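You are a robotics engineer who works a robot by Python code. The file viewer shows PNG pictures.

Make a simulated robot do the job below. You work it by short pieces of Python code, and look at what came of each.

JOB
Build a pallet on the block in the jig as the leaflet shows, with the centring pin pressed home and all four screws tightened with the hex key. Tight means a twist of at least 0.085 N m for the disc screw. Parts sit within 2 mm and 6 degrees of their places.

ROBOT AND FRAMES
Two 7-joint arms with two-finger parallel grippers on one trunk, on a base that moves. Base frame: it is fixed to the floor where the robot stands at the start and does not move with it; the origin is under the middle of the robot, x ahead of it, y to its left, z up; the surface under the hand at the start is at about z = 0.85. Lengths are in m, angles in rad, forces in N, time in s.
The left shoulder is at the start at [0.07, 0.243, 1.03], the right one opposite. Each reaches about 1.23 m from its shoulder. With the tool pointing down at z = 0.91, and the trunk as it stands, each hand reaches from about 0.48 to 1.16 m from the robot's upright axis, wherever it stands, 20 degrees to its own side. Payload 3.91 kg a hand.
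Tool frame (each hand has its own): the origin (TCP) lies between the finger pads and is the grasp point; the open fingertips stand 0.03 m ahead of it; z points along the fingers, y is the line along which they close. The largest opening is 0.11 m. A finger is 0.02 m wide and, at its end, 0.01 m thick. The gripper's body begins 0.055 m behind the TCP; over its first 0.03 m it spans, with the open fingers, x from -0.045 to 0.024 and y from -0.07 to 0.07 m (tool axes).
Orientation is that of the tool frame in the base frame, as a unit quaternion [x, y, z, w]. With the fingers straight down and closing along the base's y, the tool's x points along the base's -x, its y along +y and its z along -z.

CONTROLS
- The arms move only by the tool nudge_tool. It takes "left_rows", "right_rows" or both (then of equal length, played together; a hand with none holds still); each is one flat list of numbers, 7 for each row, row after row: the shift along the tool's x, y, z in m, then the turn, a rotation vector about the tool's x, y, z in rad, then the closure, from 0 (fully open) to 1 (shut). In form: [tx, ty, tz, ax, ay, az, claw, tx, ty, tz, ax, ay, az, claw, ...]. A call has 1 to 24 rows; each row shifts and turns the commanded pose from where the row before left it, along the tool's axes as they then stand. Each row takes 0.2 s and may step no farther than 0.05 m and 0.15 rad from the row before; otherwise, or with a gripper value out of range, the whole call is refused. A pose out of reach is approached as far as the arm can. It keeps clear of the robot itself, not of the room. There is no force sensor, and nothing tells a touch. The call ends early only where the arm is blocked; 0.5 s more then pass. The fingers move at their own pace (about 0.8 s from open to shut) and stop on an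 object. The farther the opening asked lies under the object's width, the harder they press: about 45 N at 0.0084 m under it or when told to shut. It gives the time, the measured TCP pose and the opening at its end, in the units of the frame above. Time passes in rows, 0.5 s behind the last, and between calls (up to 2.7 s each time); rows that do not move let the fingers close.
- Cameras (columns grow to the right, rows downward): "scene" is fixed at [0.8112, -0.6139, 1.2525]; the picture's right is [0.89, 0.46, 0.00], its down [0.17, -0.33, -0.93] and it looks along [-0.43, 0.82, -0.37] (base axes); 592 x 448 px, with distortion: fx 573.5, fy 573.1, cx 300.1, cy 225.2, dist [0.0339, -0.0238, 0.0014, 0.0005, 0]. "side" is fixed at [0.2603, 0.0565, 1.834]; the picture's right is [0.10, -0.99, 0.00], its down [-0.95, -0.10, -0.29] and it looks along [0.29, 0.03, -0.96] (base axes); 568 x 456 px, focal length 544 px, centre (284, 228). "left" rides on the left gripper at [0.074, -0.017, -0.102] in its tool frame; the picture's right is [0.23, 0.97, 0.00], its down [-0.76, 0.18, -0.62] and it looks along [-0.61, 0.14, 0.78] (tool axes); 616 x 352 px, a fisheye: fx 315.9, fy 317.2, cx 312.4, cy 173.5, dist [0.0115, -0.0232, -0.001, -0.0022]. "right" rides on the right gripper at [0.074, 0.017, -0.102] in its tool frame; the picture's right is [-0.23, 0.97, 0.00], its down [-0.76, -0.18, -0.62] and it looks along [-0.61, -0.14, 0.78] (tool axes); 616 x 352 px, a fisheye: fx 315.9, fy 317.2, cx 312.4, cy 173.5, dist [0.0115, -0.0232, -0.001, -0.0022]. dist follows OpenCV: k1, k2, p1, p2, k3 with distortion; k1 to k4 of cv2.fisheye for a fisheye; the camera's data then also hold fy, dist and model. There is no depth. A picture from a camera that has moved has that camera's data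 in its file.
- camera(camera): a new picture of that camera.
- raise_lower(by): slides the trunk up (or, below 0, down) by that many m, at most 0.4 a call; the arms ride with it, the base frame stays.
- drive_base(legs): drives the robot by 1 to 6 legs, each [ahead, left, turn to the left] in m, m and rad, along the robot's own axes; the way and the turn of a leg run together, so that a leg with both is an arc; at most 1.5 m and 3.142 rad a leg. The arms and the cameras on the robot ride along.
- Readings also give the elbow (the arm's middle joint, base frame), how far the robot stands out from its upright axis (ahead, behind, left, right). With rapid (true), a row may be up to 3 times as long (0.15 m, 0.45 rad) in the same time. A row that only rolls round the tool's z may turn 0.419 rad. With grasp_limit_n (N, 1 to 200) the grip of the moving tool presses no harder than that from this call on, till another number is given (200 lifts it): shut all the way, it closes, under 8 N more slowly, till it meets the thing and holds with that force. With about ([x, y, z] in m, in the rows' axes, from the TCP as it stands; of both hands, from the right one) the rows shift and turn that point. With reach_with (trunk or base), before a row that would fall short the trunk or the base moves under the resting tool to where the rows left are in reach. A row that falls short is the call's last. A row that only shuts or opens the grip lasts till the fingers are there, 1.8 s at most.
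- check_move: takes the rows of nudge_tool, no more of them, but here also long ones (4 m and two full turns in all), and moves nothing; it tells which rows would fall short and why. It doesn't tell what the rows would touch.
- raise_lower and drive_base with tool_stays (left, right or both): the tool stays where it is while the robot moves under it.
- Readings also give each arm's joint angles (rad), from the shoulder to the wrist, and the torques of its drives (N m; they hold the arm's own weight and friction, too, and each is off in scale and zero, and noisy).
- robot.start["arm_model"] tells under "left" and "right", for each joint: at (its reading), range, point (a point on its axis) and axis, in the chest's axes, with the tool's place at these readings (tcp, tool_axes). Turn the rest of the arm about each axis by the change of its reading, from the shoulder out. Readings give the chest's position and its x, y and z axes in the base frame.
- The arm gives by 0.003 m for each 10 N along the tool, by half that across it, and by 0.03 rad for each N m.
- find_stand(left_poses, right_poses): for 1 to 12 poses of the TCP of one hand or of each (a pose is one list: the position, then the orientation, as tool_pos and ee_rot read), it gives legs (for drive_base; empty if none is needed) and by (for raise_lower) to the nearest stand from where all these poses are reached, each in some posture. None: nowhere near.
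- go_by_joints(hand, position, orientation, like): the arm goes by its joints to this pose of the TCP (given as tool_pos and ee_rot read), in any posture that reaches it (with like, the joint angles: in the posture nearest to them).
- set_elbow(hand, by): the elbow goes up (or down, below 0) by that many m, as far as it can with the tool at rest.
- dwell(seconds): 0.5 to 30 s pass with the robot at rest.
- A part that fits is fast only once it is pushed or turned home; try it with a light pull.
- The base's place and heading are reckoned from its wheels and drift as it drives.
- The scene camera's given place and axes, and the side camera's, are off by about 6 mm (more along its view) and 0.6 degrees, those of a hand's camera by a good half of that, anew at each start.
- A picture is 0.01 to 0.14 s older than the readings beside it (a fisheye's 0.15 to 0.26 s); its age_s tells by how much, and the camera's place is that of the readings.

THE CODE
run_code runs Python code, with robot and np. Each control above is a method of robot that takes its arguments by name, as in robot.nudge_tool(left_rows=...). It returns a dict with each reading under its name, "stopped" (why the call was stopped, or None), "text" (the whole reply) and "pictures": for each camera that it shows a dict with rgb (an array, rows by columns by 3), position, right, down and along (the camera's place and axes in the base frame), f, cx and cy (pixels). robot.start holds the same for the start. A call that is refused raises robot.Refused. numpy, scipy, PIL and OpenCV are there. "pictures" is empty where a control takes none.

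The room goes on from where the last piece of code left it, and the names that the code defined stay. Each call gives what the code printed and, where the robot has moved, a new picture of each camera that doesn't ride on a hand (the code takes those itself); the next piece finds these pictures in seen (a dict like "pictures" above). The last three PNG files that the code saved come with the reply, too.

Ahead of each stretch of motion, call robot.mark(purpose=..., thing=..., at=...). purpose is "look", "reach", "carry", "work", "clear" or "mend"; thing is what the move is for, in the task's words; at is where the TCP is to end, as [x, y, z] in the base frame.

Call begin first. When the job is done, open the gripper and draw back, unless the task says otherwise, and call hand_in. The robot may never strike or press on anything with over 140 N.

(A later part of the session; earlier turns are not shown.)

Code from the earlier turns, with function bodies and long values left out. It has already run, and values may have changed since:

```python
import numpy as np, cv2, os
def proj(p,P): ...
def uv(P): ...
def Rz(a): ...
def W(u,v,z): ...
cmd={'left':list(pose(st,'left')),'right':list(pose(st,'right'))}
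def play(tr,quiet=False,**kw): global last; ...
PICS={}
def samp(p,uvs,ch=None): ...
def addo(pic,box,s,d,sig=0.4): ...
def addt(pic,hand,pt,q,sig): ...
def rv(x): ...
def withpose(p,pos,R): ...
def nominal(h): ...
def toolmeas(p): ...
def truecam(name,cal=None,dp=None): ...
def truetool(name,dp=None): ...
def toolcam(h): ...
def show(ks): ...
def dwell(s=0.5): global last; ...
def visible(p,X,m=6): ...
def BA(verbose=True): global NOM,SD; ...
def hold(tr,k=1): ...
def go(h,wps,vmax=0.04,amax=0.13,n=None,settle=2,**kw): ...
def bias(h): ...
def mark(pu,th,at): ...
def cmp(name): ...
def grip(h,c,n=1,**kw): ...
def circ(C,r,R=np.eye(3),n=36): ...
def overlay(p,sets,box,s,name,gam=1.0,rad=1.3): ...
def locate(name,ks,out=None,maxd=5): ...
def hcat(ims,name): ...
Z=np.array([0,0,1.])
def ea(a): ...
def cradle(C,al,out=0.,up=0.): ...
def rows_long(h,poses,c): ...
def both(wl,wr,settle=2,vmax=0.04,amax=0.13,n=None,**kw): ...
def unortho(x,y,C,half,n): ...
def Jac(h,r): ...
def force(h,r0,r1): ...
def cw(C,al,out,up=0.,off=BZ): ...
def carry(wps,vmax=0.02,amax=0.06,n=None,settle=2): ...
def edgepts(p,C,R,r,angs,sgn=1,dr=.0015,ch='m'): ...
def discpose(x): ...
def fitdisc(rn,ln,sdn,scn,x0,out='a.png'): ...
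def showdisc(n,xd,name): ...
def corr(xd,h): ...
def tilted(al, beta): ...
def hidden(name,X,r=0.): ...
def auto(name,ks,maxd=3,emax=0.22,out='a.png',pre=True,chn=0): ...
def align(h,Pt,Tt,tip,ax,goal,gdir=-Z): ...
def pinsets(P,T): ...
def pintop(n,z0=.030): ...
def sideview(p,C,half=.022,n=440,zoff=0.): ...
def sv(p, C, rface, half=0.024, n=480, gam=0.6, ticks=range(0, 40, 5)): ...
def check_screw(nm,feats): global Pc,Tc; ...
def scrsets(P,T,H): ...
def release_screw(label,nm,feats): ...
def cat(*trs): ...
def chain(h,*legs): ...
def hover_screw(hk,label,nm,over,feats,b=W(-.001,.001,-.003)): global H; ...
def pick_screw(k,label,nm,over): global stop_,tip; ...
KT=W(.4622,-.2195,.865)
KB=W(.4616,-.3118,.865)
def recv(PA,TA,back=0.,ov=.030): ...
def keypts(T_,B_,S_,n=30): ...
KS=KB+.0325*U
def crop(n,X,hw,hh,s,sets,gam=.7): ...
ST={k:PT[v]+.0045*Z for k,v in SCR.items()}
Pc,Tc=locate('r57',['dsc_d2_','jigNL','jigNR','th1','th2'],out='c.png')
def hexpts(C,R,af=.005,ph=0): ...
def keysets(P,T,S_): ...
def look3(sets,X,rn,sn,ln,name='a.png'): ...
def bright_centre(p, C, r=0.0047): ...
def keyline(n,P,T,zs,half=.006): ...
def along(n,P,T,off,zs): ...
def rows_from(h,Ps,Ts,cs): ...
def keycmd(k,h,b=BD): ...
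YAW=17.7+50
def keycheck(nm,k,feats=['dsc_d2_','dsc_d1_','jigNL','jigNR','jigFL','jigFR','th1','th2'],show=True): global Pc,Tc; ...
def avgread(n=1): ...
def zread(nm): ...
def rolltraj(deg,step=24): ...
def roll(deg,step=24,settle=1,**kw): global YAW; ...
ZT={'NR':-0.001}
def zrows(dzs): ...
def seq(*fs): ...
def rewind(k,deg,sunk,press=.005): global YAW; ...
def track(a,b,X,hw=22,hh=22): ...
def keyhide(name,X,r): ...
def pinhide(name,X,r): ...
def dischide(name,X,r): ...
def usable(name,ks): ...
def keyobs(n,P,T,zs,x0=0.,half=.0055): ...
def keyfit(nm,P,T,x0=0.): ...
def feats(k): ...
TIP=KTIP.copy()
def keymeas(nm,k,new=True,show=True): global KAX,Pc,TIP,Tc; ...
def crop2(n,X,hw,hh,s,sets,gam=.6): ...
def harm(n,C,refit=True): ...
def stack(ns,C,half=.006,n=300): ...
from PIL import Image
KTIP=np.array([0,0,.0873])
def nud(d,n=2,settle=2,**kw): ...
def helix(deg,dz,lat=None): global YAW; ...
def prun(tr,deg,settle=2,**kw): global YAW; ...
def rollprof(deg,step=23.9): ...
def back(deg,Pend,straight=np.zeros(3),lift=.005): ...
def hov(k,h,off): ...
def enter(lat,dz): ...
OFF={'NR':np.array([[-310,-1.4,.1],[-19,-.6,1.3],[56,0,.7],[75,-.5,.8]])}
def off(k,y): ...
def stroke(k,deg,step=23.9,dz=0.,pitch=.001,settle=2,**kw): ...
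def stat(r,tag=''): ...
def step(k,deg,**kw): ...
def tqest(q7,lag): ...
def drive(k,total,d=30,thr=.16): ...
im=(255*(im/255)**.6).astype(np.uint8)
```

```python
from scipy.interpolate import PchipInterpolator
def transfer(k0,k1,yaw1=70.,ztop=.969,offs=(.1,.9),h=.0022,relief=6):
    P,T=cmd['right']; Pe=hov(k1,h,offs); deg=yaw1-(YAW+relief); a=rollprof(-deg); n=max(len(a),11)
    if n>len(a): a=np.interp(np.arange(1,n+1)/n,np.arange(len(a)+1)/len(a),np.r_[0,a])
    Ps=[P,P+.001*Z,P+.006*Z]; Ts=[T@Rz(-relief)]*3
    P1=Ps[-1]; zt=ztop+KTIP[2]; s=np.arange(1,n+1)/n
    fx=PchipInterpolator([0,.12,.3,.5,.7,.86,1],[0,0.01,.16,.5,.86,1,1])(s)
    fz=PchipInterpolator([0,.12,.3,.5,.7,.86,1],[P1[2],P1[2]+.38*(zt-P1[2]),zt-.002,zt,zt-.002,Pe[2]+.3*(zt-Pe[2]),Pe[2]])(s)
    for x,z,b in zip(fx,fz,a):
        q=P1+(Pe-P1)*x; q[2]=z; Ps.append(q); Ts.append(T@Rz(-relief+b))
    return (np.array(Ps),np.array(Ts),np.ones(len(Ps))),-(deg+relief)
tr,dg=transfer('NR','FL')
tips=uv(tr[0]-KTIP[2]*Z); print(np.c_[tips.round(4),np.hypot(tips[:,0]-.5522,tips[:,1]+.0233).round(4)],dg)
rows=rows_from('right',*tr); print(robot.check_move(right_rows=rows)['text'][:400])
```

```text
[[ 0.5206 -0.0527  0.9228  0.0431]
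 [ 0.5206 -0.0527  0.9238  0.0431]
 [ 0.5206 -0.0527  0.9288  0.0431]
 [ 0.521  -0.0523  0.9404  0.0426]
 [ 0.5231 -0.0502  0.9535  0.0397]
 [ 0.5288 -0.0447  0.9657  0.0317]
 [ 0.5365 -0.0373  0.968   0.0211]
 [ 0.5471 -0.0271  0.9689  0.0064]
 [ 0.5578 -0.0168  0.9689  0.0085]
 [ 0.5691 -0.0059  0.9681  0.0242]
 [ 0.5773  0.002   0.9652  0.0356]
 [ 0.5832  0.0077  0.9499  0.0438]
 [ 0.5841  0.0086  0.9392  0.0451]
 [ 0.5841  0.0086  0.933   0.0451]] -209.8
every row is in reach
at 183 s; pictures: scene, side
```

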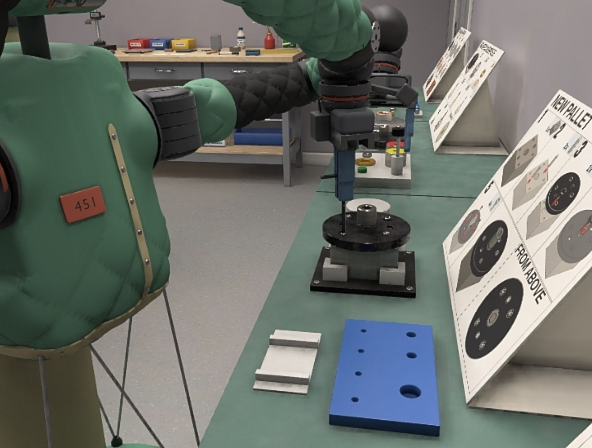

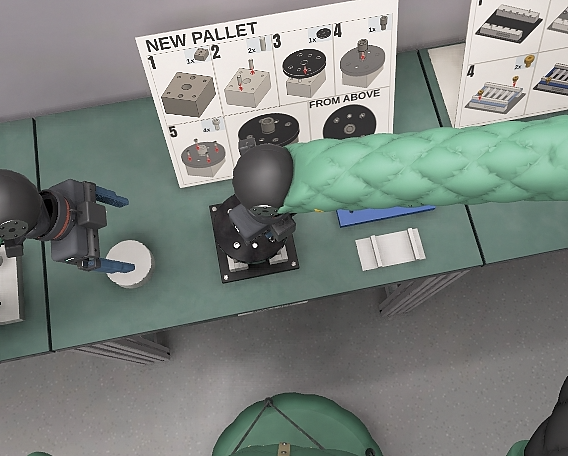

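```python
mark('clear','near-right screw',cmd['right'][0]+.006*Z)
tr,dg=transfer('NR','FL',h=.003)
r=play({'right':tuple(x[:1] for x in tr)},quiet=True); stat(r,'relieved')
if r['right_width']<.00452:
    mark('reach','far-left screw',tr[0][-1])
    r_free=prun(tuple(x[1:] for x in tr),dg)
    BUSY={'NR','FL'}; ZT['FL']=0
    e=keymeas('r79','FL')
```

```text
relieved yaw -140 tq7 -0.04 w 0.0042 roll lag 0.06 zerr 0.9
Traceback (most recent call last):
  File "code102", line 6, in <module>
    r_free=prun(tuple(x[1:] for x in tr),dg)
  File "code86", line 9, in prun
    r=play(hold({'right':tr},settle) if settle else {'right':tr},**kw); YAW-=deg; return r
  File "code7", line 44, in play
    r=robot.nudge_tool(**a,**kw); last=r
Refused: row 3 steps farther than a row can; nothing moved
at 183 s; pictures: scene, side
```

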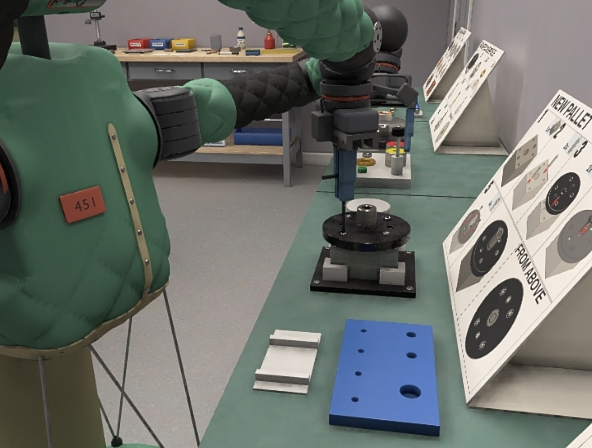

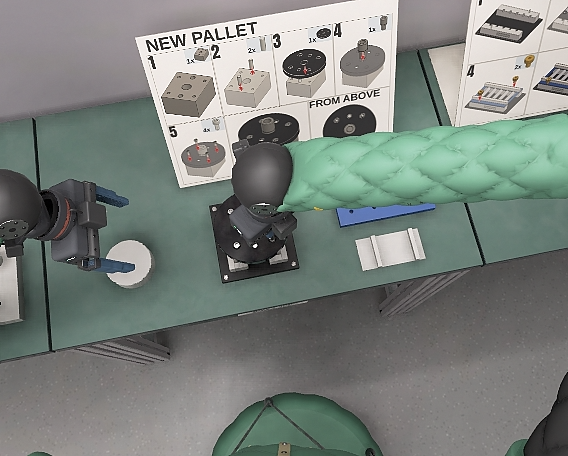

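```python
YAW+=6; print(YAW)
tr,dg=transfer('NR','FL',h=.003,relief=2)
mark('reach','far-left screw',tr[0][-1])
r_free=prun(tr,dg,rapid=True)
print(YAW)
BUSY={'NR','FL'}; ZT['FL']=0
e=keymeas('r79','FL')
```

```text
-133.8
right uvz [0.5834 0.0073 1.022 ] err mm [-0.6 -1.3  0.9] rot err deg [-0.16  0.03 -0.04] w 0.0042 q [ 1.78  0.2  -1.4   1.91 -1.32  1.7  -2.62] tq [41.43, 1.13, 24.87, -2.93, -0.02, -0.01, -0.09]
70.0
located r79 ['hFR', 'dwF'] res 0.8 dp [ 0.73  0.32  0.27  0.44 -0.97  0.03]
r79 tip in tool [0.36 0.32] lean deg [0.26 0.21] 38 | tip-screw [ 0.36 -0.44  3.22] | axis-screw [ 0.83 -0.36  3.22] | cmd-true [-0.67  1.11 -1.22]
at 187 s; pictures: scene, side, a.png
```

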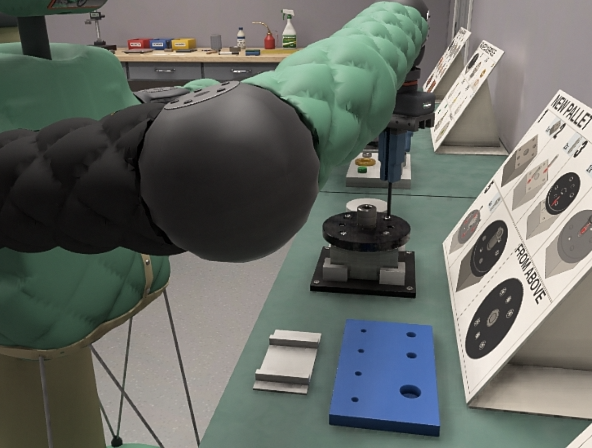

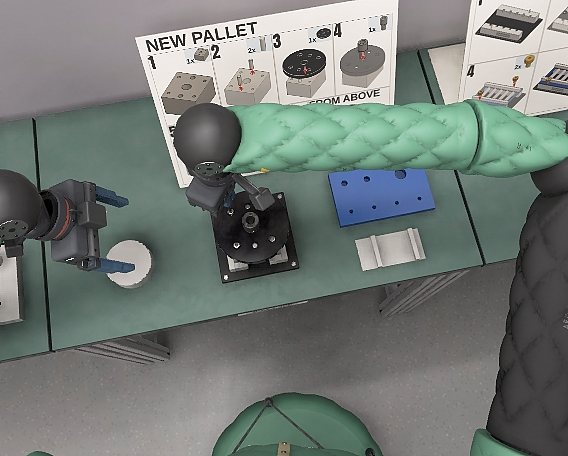

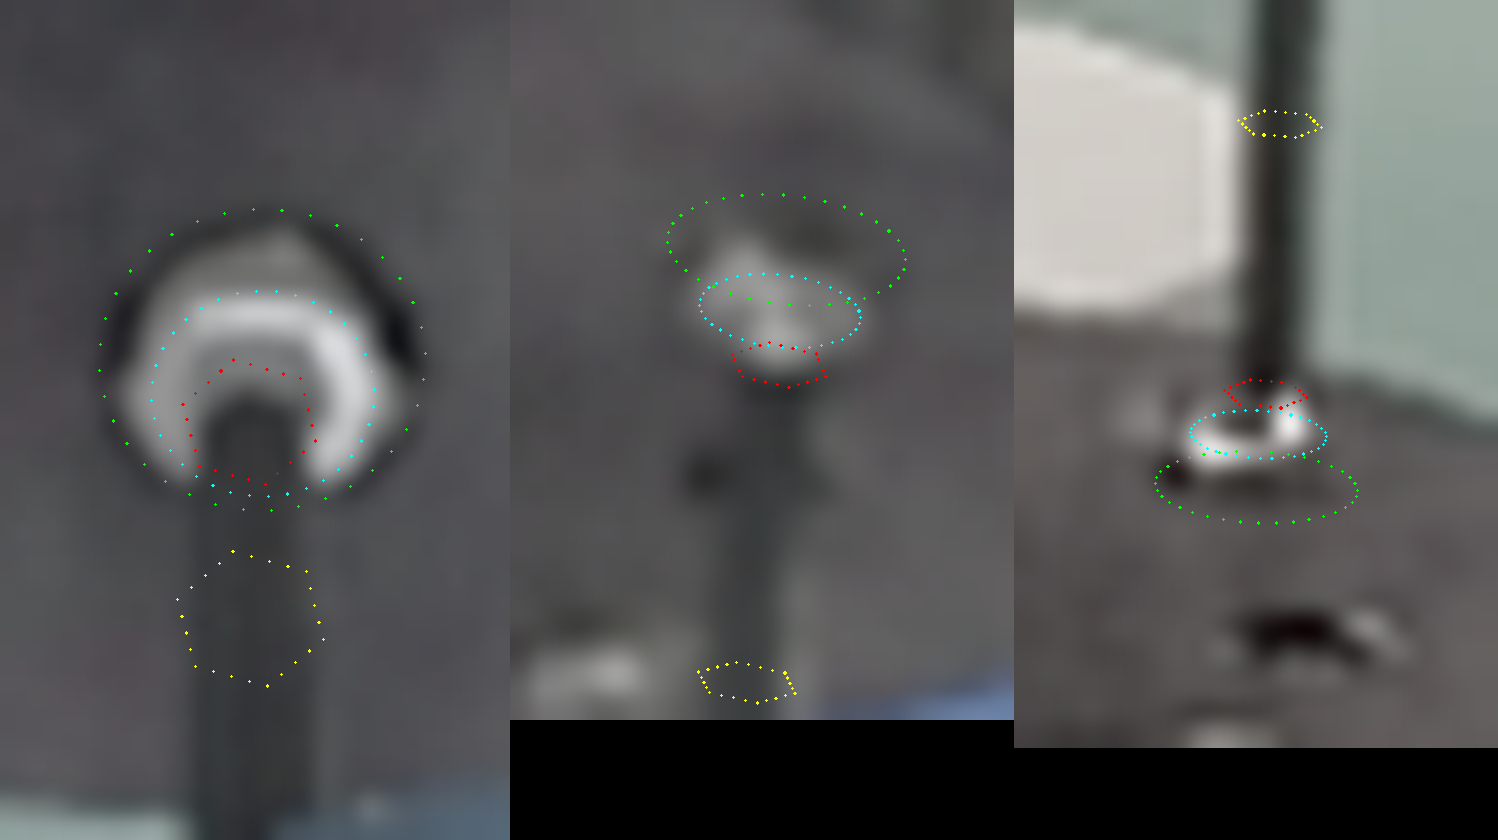

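```python
def tipprof(nm,cam,k):
    P,T=truetool(nm); tip,ax,_=keyfit(nm,P,T,0.)
    p=truecam(nm+cam); zs=np.arange(.078,.096,.001)
    X=np.array([P+T@(tip+ax*(z-tip[2])) for z in zs]); q=proj(p,X)
    g=np.asarray(PICS[nm+cam]['rgb'],np.float32).mean(2)
    from scipy.ndimage import map_coordinates
    return map_coordinates(g,[q[:,1],q[:,0]],order=1).round().astype(int)
print('   ',np.arange(78,96))
for nm in ['r64','r65','r69','r75','r79']:
    for cam in ['','l','s']: print(nm,cam or 'r',tipprof(nm,cam,None))
im=np.asarray(PICS['r79']['rgb']).astype(np.uint8); Image.fromarray(im).resize((im.shape[1]*2,im.shape[0]*2),Image.LANCZOS).save('b.png')
im=np.asarray(PICS['r79l']['rgb']).astype(np.uint8); Image.fromarray(im).resize((im.shape[1]*2,im.shape[0]*2),Image.LANCZOS).save('c.png')
```

```text
    [78 79 80 81 82 83 84 85 86 87 88 89 90 91 92 93 94 95]
r64 r [ 20  21  21  21  21  21  21  21  20  18  17  22  41  66  96 113  97  82]
r64 l [18 21 23 22 21 18 16 16 14 14 17 26 36 46 57 72 80 71]
r64 s [20 20 19 19 18 17 16 15 19 32 51 68 71 78 83 52 37 39]
r65 r [ 22  21  21  21  21  21  21  20  20  20  20  18  18  20  34  55  81 105]
r65 l [ 18  17  15  12   9  11  13  13  15  31  65 113 132 131 113  78  47  30]
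r65 s [ 18  17  16  15  14  13  13  12   9  12  29  44  65 128 117  45  39  38]
r69 r [ 18  17  17  17  18  18  18  18  18  17  17  16  13  13  15  41  73 116]
r69 l [ 19  19  18  16  15  14  13  13  14  19  33  46  67 104 146 129  88  44]
r69 s [12  9  8  8  8  8  8  8  7 10 20 30 42 59 62 55 44 38]
r75 r [20 20 20 20 20 20 20 20 19 19 18 18 17 17 17 20 23 27]
r75 l [14 12 12 13 14 14 12 12 18 44 75 89 83 54 37 31 32 33]
r75 s [ 10   9   9   9   9   9   8   7   3   9  25  77 101  62  41  29  32  34]
r79 r [16 17 17 17 16 16 16 16 15 14 14 16 23 35 49 60 69 69]
r79 l [ 19  19  18  17  17  16  15  14  15  40  80 104 100  89  86  72  44  28]
r79 s [12 11 11 10 10  9  7  6  6 14 33 43 51 76 72 32 20 17]
at 187 s; pictures: b.png, c.png
```

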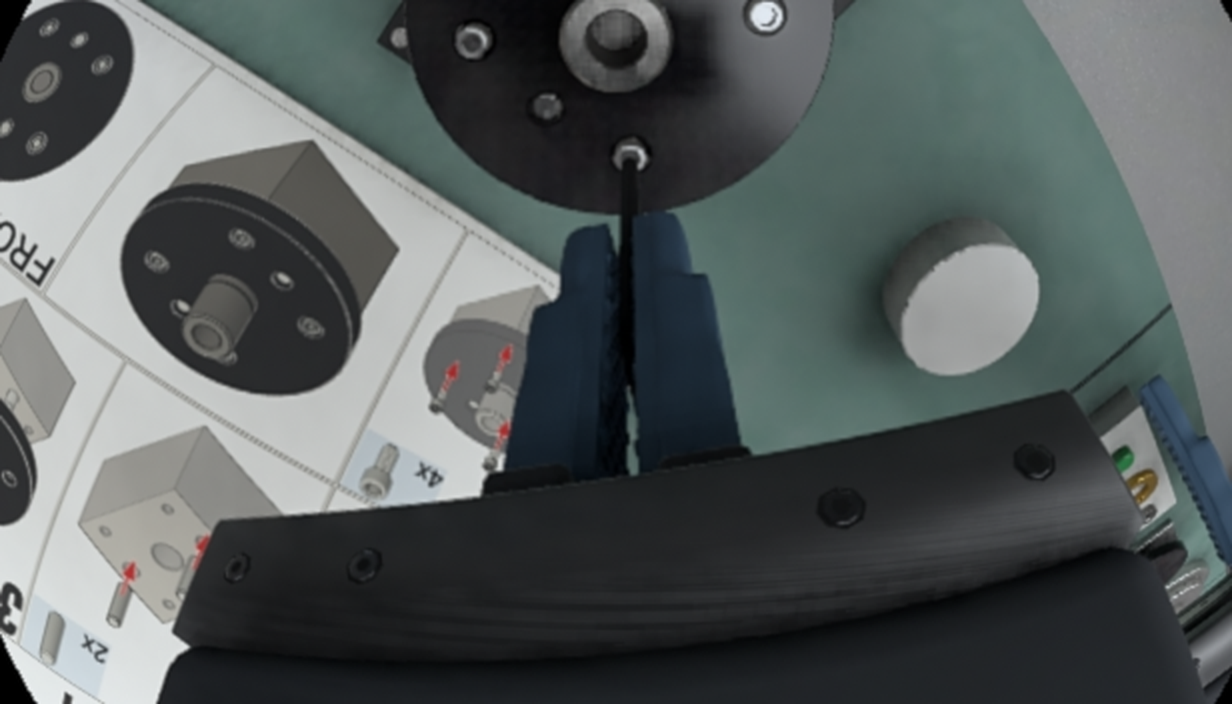

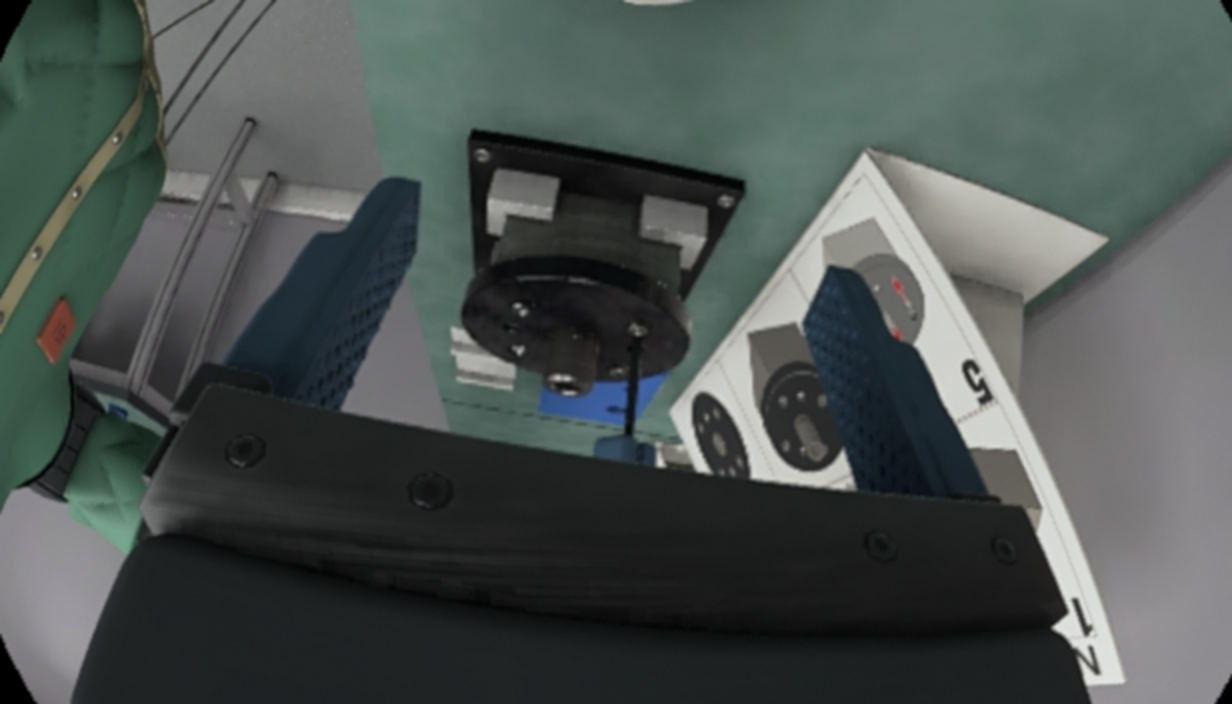

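```python
from scipy.ndimage import map_coordinates
def tipedge(nm,P,T,tip,ax):
    p=truecam(nm); zs=np.arange(.084,.0995,.00025)
    X=np.array([P+T@(tip+ax*(z-tip[2])) for z in zs]); q=proj(p,X)
    g=map_coordinates(np.asarray(PICS[nm]['rgb'],np.float32).mean(2),[q[:,1],q[:,0]],order=3)
    d=np.gradient(np.sqrt(np.clip(g,1,None))); i=np.argmax(d>.8*d.max()); j=i
    while j+1<len(d) and d[j+1]>d[j]: j+=1
    return zs[j]*1e3,g.max()
for nm in ['r64','r65','r69','r72','r75','r79']:
    P,T=truetool(nm); tip,ax,_=keyfit(nm,P,T,0.); ed,mx=tipedge(nm,P,T,tip,ax); print(nm,(tip[0]*1e3).round(2),ed,mx.round(),'x by edge',round(tip[0]*1e3+(ed-93)*.4,2))
mark('work','far-left screw',cmd['right'][0]+W(-.0008,-.0003,-.0065))
r1=enter(W(-.0008,-.0003,0),-.0065)
print('force',force('right',r_free,r1))
e=keymeas('r80','FL')
```

```text
r64 1.35 91.00000000000001 118.0 x by edge 0.55
r65 0.69 93.00000000000001 168.0 x by edge 0.69
r69 0.28 93.50000000000001 180.0 x by edge 0.48
r72 0.29 96.25000000000001 165.0 x by edge 1.59
r75 -0.29 97.75000000000001 150.0 x by edge 1.61
r79 0.35 91.00000000000001 147.0 x by edge -0.45
right uvz [0.5829 0.008  1.0149] err mm [-0.3 -0.2  0.3] rot err deg [-0.19 -0.13 -0.11] w 0.0042 q [ 1.77  0.2  -1.41  1.92 -1.33  1.69 -2.62] tq [40.65, 1.14, 25.24, -2.31, 0.36, -0.04, -0.04]
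force [-1.3 -0.5 -0.4]
located r80 ['hFR', 'dwF'] res 0.3 dp [ 0.78 -0.12  0.22 -0.3  -0.83  0.49]
r80 tip in tool [0.48 0.37] lean deg [-0.73  0.4 ] 37 | tip-screw [-0.02 -0.56 -4.23] | axis-screw [ 0.56 -0.41 -4.23] | cmd-true [-1.02  0.62 -0.27]
at 188 s; pictures: scene, side, a.png
```

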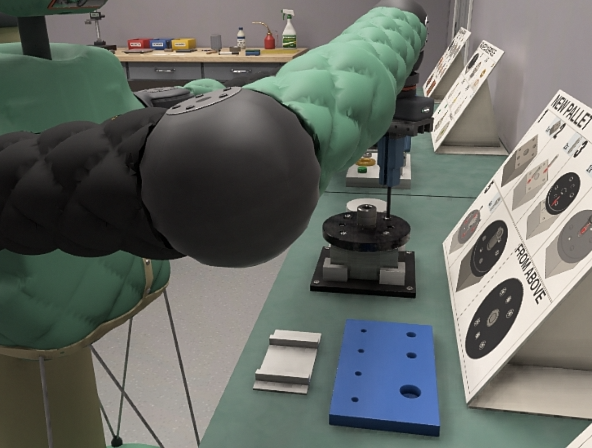

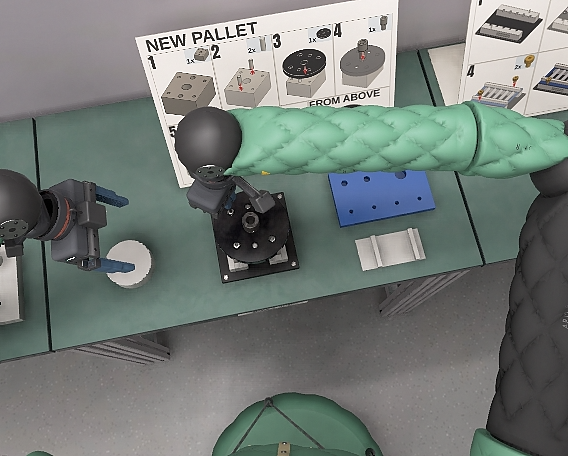

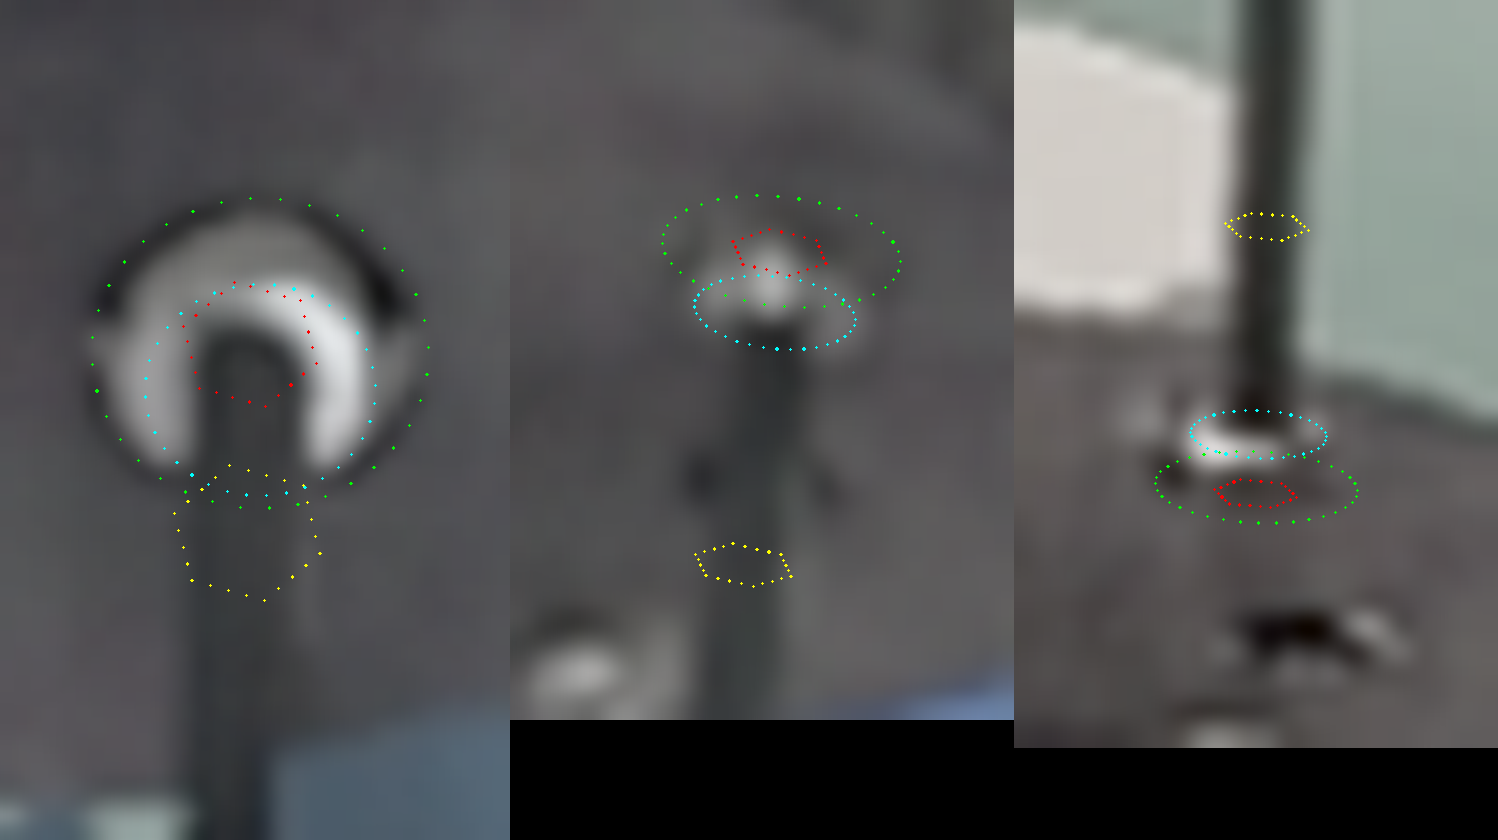

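```python
OFF['FL']=np.array([[-310,-1.3,.2],[-19,-.7,1.2],[56,-.6,.9],[75,-.6,.9]])
r3=stroke('FL',362,dz=.0002); stat(r3,'FL')
ZT['FL']=-.001; TURN={'FL':362}
e=keymeas('r81','FL')
```

```text
right uvz [0.5835 0.0067 1.015 ] err mm [ 0.8 -1.2  1.2] rot err deg [ 0.95 -0.19 -0.59] w 0.0042 q [ 2.68 -0.08 -2.3   1.92 -0.38  0.86  3.02] tq [28.02, 10.57, 4.79, -9.46, -0.68, 0.64, -0.01]
FL yaw -292 tq7 -0.01 w 0.0042 roll lag -0.59 zerr 1.2
located r81 ['hFR', 'dwF'] res 1.2 dp [-0.48  1.   -0.23  0.72  0.7   0.58]
r81 tip in tool [ 1.09 -0.2 ] lean deg [ 0.67 -0.2 ] 38 | tip-screw [-0.07 -0.34 -4.26] | axis-screw [ 0.48  0.62 -4.25] | cmd-true [-1.06  0.88 -1.05]
at 192 s; pictures: scene, side, a.png
```

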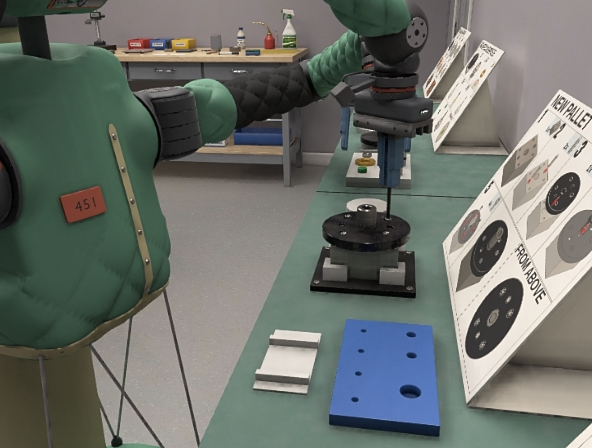

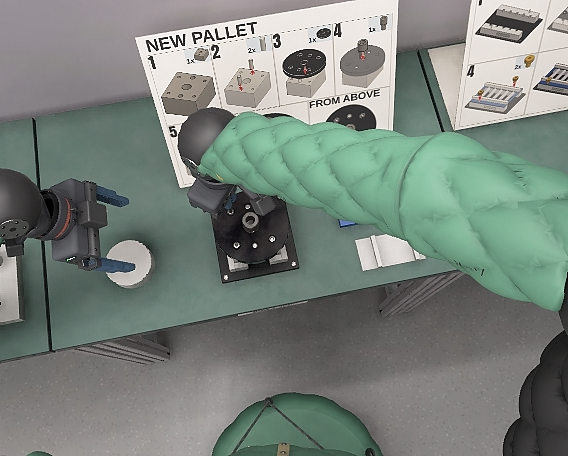

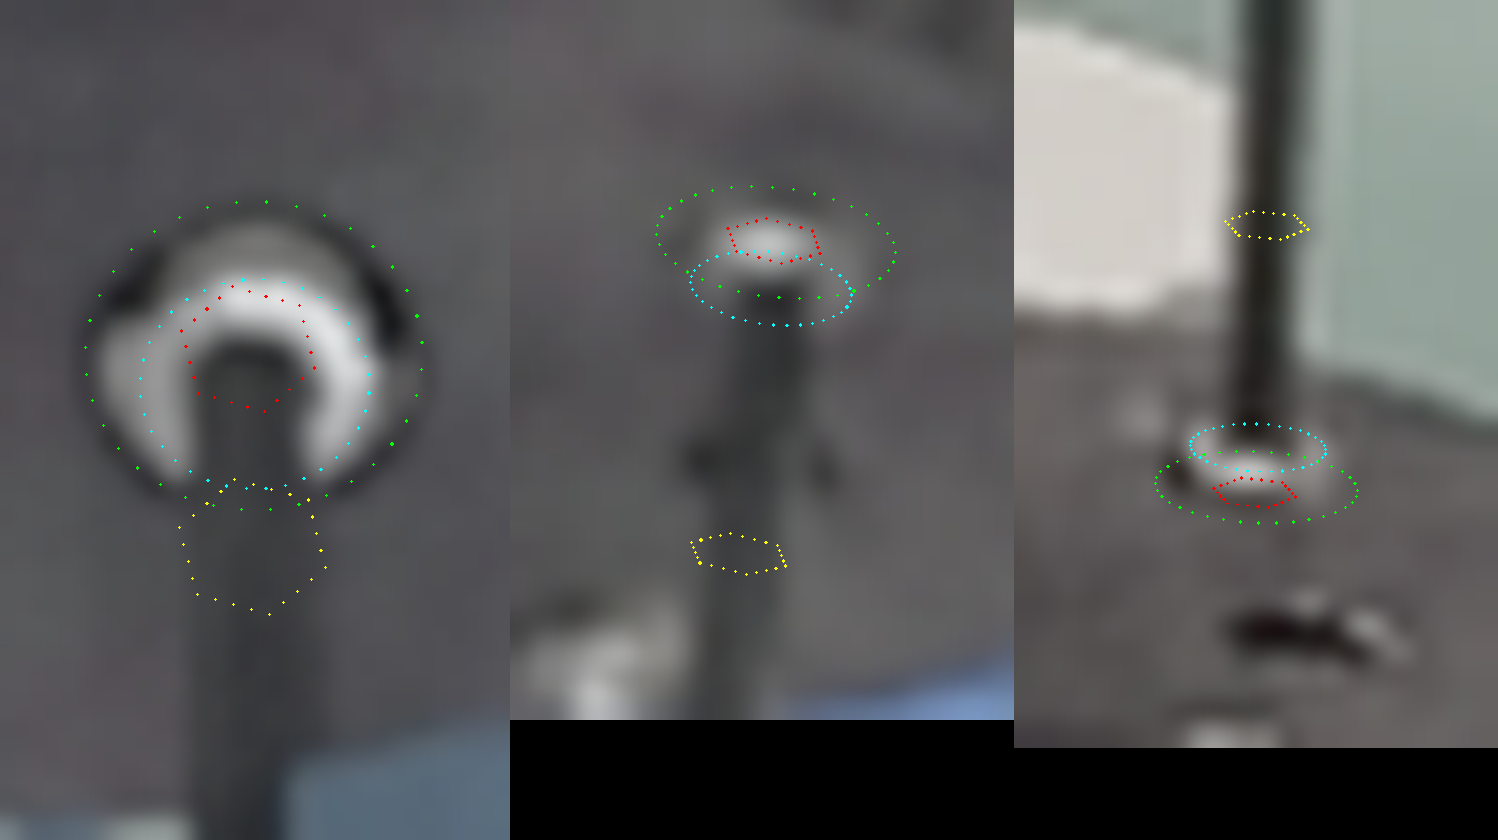

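```python
r_free=back(363,hov('FL',ZT['FL']+.0026,(-.5,.9)),W(-.0002,-.0004,0)*0,.0062)
e=keymeas('r82','FL'); print(tipedge('r82',Pc,Tc,TIP,KAX))
```

```text
right uvz [0.5837 0.0068 1.0197] err mm [ 0.2 -1.8 -0. ] rot err deg [ 0.2  -0.28 -0.12] w 0.0042 q [ 1.79  0.2  -1.43  1.92 -1.31  1.66 -2.64] tq [41.43, 1.61, 25.1, -3.58, 0.13, 0.03, -0.04]
located r82 ['hFR', 'dwF'] res 0.9 dp [-0.35  1.12 -0.03  0.83  0.57  0.73]
r82 tip in tool [0.53 0.27] lean deg [-0.71  0.2 ] 38 | tip-screw [-0.25  0.67  0.99] | axis-screw [0.28 0.93 0.99] | cmd-true [-0.38  0.23 -0.39]
(np.float64(98.25000000000001), np.float32(113.5479))
at 197 s; pictures: scene, side, a.png
```

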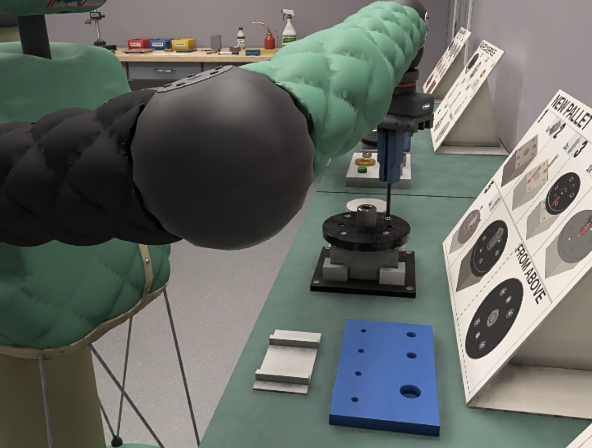

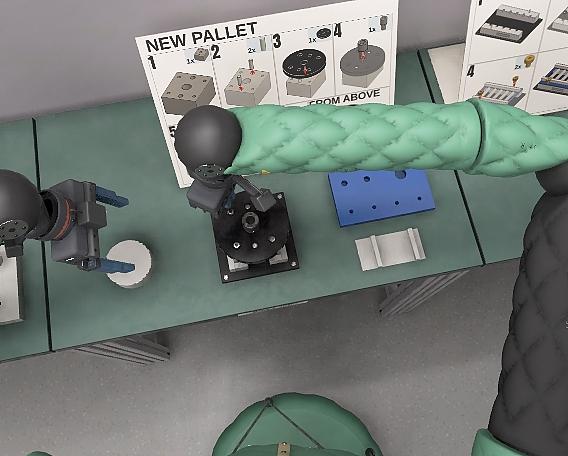

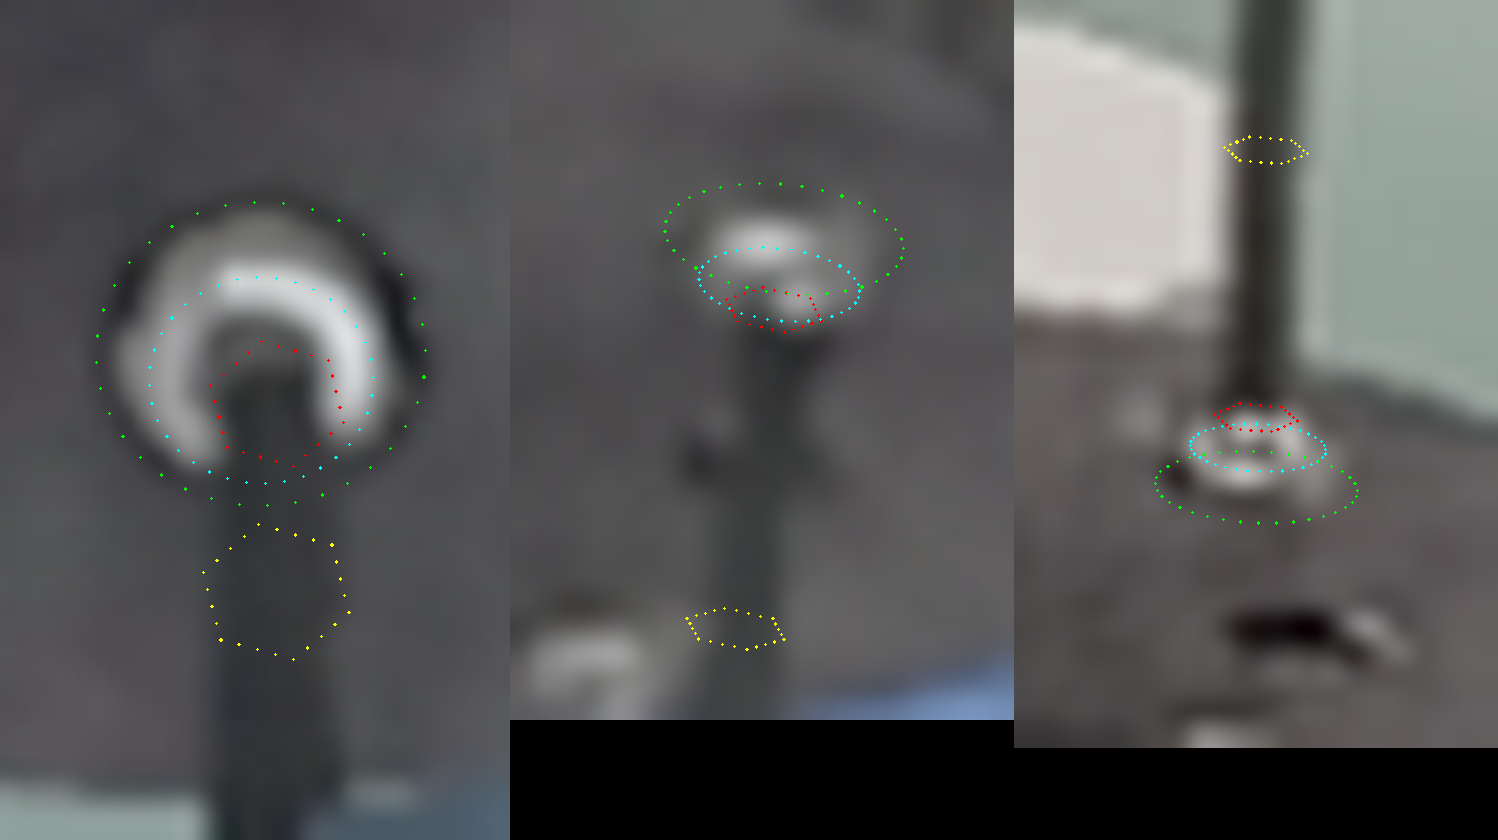

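```python
print(np.linalg.norm(KT-KB),np.linalg.norm(KS-KB))
ims=[]
for nm in ['r64','r67','r78','r79','r82']:
    P,T=truetool(nm)
    sets=[np.array([P+T@np.array([-x,0,-.004]) for x in np.arange(.012,.034,.002)]),np.array([P+T@np.array([x,y,.03]) for x in(-.01,0,.01) for y in(-.012,-.0025,.0025,.012)])]
    ims.append(crop2(nm+'s',P+T@np.array([-.008,0,.012]),26,26,11,sets))
hcat(ims[:3],'a.png'); hcat(ims[3:],'b.png')
```

```text
0.09230195014191206 0.03250000000000001
at 197 s; pictures: a.png, b.png
```

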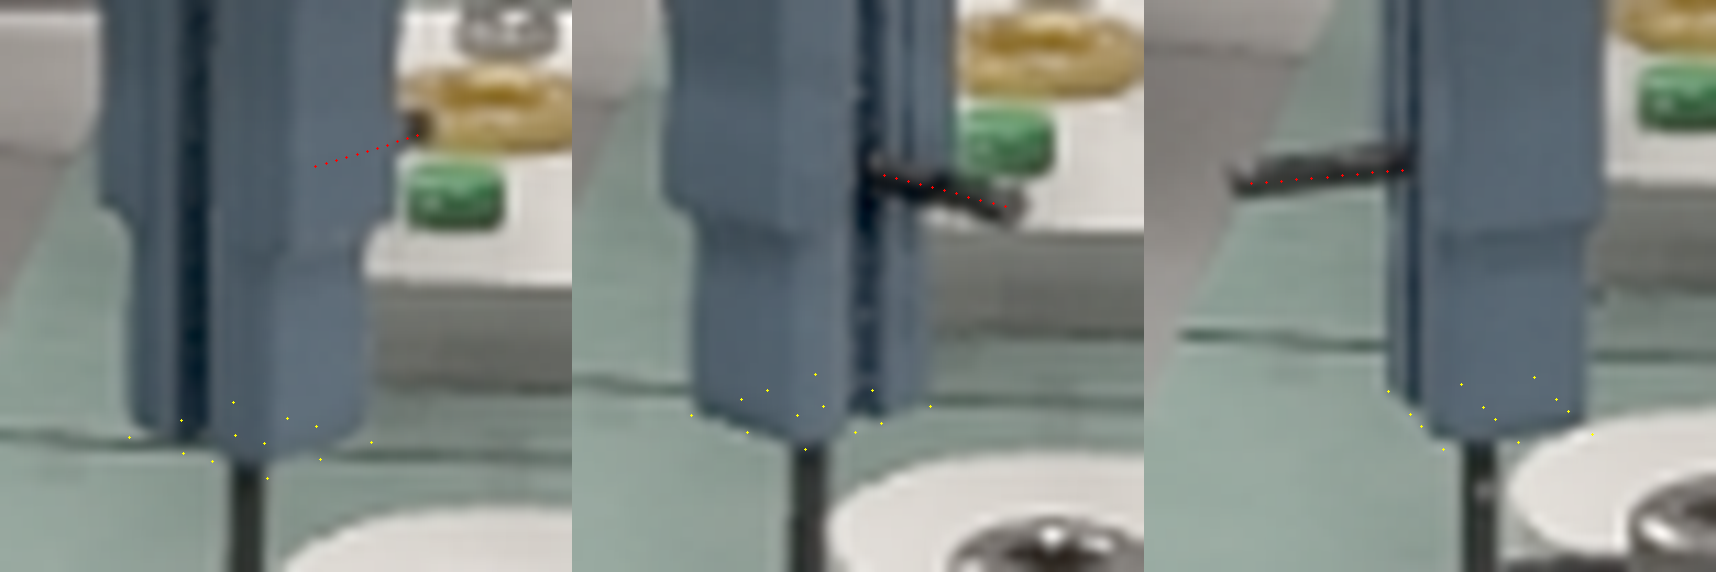

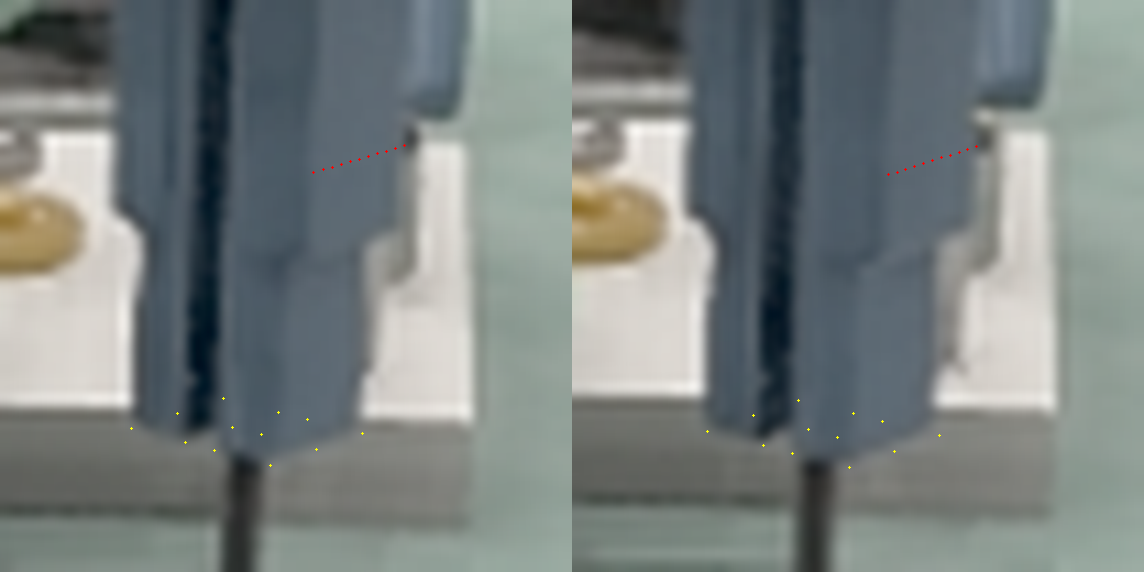

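```python
NP=[83]
def meas(k,show=False):
    nm='r%d'%NP[0]; NP[0]+=1; return uv(keymeas(nm,k,show=show))[0]*1e3
def goin(k,lat,depth=.0036):
    zt=ST[k][2]+ZT[k]-depth+KTIP[2]-.0012
    r=enter(W(lat[0]*1e-3,lat[1]*1e-3,0),zt-cmd['right'][0][2]); f=force('right',r_free,r)
    e=meas(k); d=ZT[k]*1e3-e[2]; print('force',f,'depth %.1f'%d); return e,d,f
def cycle(k,lat,deg=363,backdeg=363,offs=(-.5,.9)):
    global r_free
    e,d,f=goin(k,lat)
    if d<2 or np.hypot(*e[:2])>1.1:
        keymeas('r%d'%(NP[0]-1),k,new=False); print('NOT IN'); return False
    r=stroke(k,deg); q7,w,lag=stat(r,k); TURN[k]+=deg-3; ZT[k]=-TURN[k]/360*.001
    e=meas(k)
    if tqest(q7,lag)>.2 or w>.0045: print('resistance'); return False
    r_free=back(backdeg,hov(k,ZT[k]+.0026,offs),np.zeros(3),.0064)
    meas(k,True); return True
cycle('FL',(.1,-.3))
```

```text
right uvz [0.5833 0.0062 1.0153] err mm [-0.3 -2.1  2. ] rot err deg [0.41 0.01 0.04] w 0.0042 q [ 1.79  0.21 -1.43  1.92 -1.32  1.66 -2.64] tq [40.35, 2.24, 23.19, -3.72, -0.36, 0.24, -0.2]
located r83 ['hFR', 'hNL', 'dwF'] res 0.6 dp [ 0.47  0.77 -0.46  0.89 -0.63  0.52]
r83 tip in tool [0.54 0.28] lean deg [0.04 0.31] 38 | tip-screw [-0.19 -0.31 -4.54] | axis-screw [ 0.36 -0.04 -4.54] | cmd-true [-0.59  1.19 -1.26]
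force [ 0.9 -1.3 -2.9] depth 3.5
right uvz [0.5844 0.007  1.014 ] err mm [ 1.7 -1.   1.7] rot err deg [ 0.73 -0.47 -0.27] w 0.0042 q [ 2.68 -0.08 -2.3   1.92 -0.39  0.86  3.02] tq [27.06, 11.33, 5.19, -9.57, -0.35, 0.7, -0.02]
FL yaw -292 tq7 -0.02 w 0.0042 roll lag -0.27 zerr 1.7
located r84 ['hFR', 'dwF'] res 1.2 dp [-0.88  0.37 -0.31  0.24  1.06  0.45]
r84 tip in tool [ 0.93 -0.07] lean deg [-0.13 -0.02] 38 | tip-screw [ 0.17 -0.21 -5.78] | axis-screw [ 0.71  0.55 -5.76] | cmd-true [-1.08  0.49 -1.04]
right uvz [0.582  0.0077 1.0187] err mm [-1.5 -0.8 -0. ] rot err deg [0.25 0.04 0.04] w 0.0042 q [ 1.8   0.2  -1.43  1.91 -1.3   1.66 -2.64] tq [41.38, 1.53, 24.6, -3.52, 0.03, -0.01, -0.12]
located r85 ['hFR', 'dwF'] res 1.6 dp [ 0.33  0.6   0.25  0.97 -0.62 -0.63]
r85 tip in tool [-0.04  0.04] lean deg [0.19 0.11] 38 | tip-screw [-0.89  0.54 -0.09] | axis-screw [-0.88  0.49 -0.09] | cmd-true [ 0.42  0.85 -0.32]
at 207 s; pictures: scene, side, a.png
```

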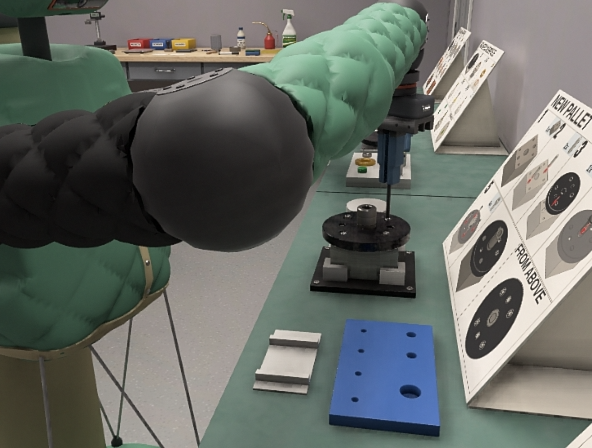

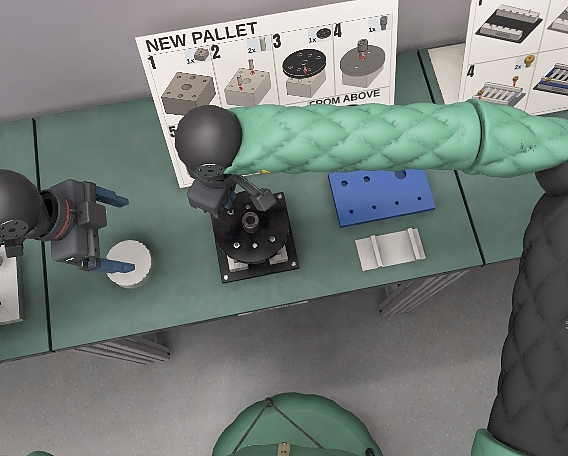

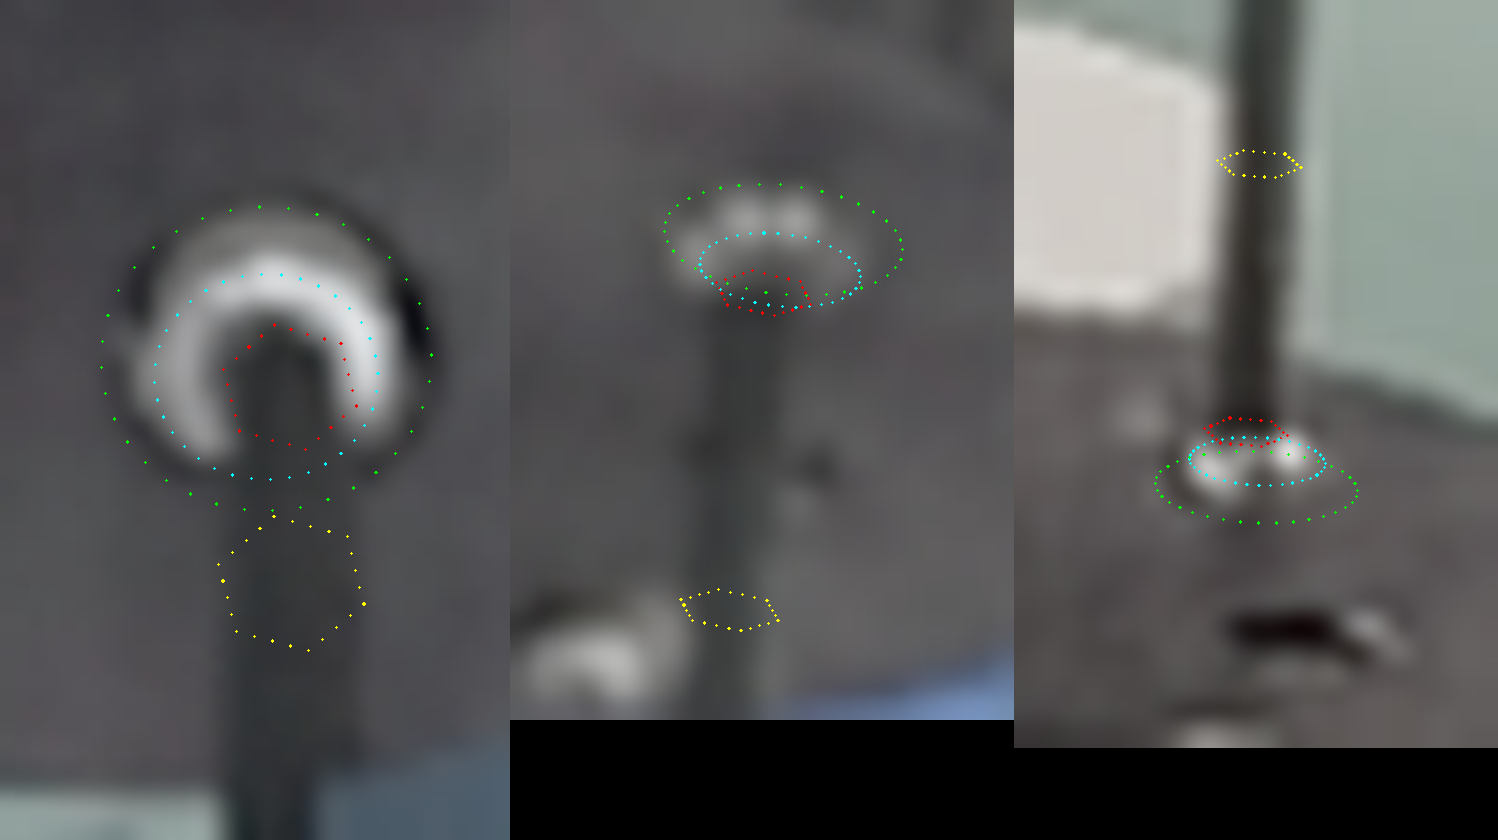

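```python
cycle('FL',(.5,-.3))
```

```text
right uvz [0.585  0.0066 1.0144] err mm [ 1.  -1.7  2.1] rot err deg [ 0.37  0.27 -0.12] w 0.0042 q [ 1.79  0.21 -1.43  1.91 -1.31  1.66 -2.64] tq [39.75, 1.6, 22.17, -2.9, -0.43, 0.33, -0.2]
located r86 ['hFR', 'hNL', 'dwF'] res 1.8 dp [-0.39  0.17 -0.73  0.68  0.05  1.3 ]
r86 tip in tool [0.71 0.33] lean deg [-0.1   0.35] 38 | tip-screw [-0.14 -0.14 -5.5 ] | axis-screw [ 0.55  0.24 -5.5 ] | cmd-true [-0.75  1.01 -1.3 ]
force [-0.4 -1.1 -4. ] depth 3.5
right uvz [0.5839 0.0074 1.012 ] err mm [ 1.2 -0.5  0.7] rot err deg [ 0.8  -0.15 -0.27] w 0.0042 q [ 2.67 -0.08 -2.3   1.92 -0.39  0.86  3.02] tq [26.77, 10.28, 4.09, -8.37, -0.6, 0.45, -0.13]
FL yaw -292 tq7 -0.13 w 0.0042 roll lag -0.27 zerr 0.7
located r87 ['hFR', 'dwF'] res 0.3 dp [ 0.26  0.52  0.18  0.53 -0.34  0.19]
r87 tip in tool [1.19 0.  ] lean deg [ 0.54 -0.09] 38 | tip-screw [-0.08 -0.28 -6.75] | axis-screw [ 0.69  0.63 -6.74] | cmd-true [-1.4   0.73 -1.07]
right uvz [0.5837 0.0076 1.0166] err mm [ 0.3 -1.  -1.1] rot err deg [-0.07  0.09 -0.06] w 0.0042 q [ 1.79  0.2  -1.43  1.91 -1.31  1.66 -2.64] tq [41.42, 1.71, 25.43, -3.34, -0.07, -0.01, -0.12]
located r88 ['hFR', 'hNL', 'dwF'] res 1.3 dp [-0.64  0.24 -0.86  0.89  0.9  -2.13]
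r88 tip in tool [ 0.8  -0.01] lean deg [0.4  0.02] 38 | tip-screw [-0.43 -0.21 -2.95] | axis-screw [ 0.04  0.43 -2.95] | cmd-true [-0.76  0.67  1.54]
at 216 s; pictures: scene, side, a.png
```

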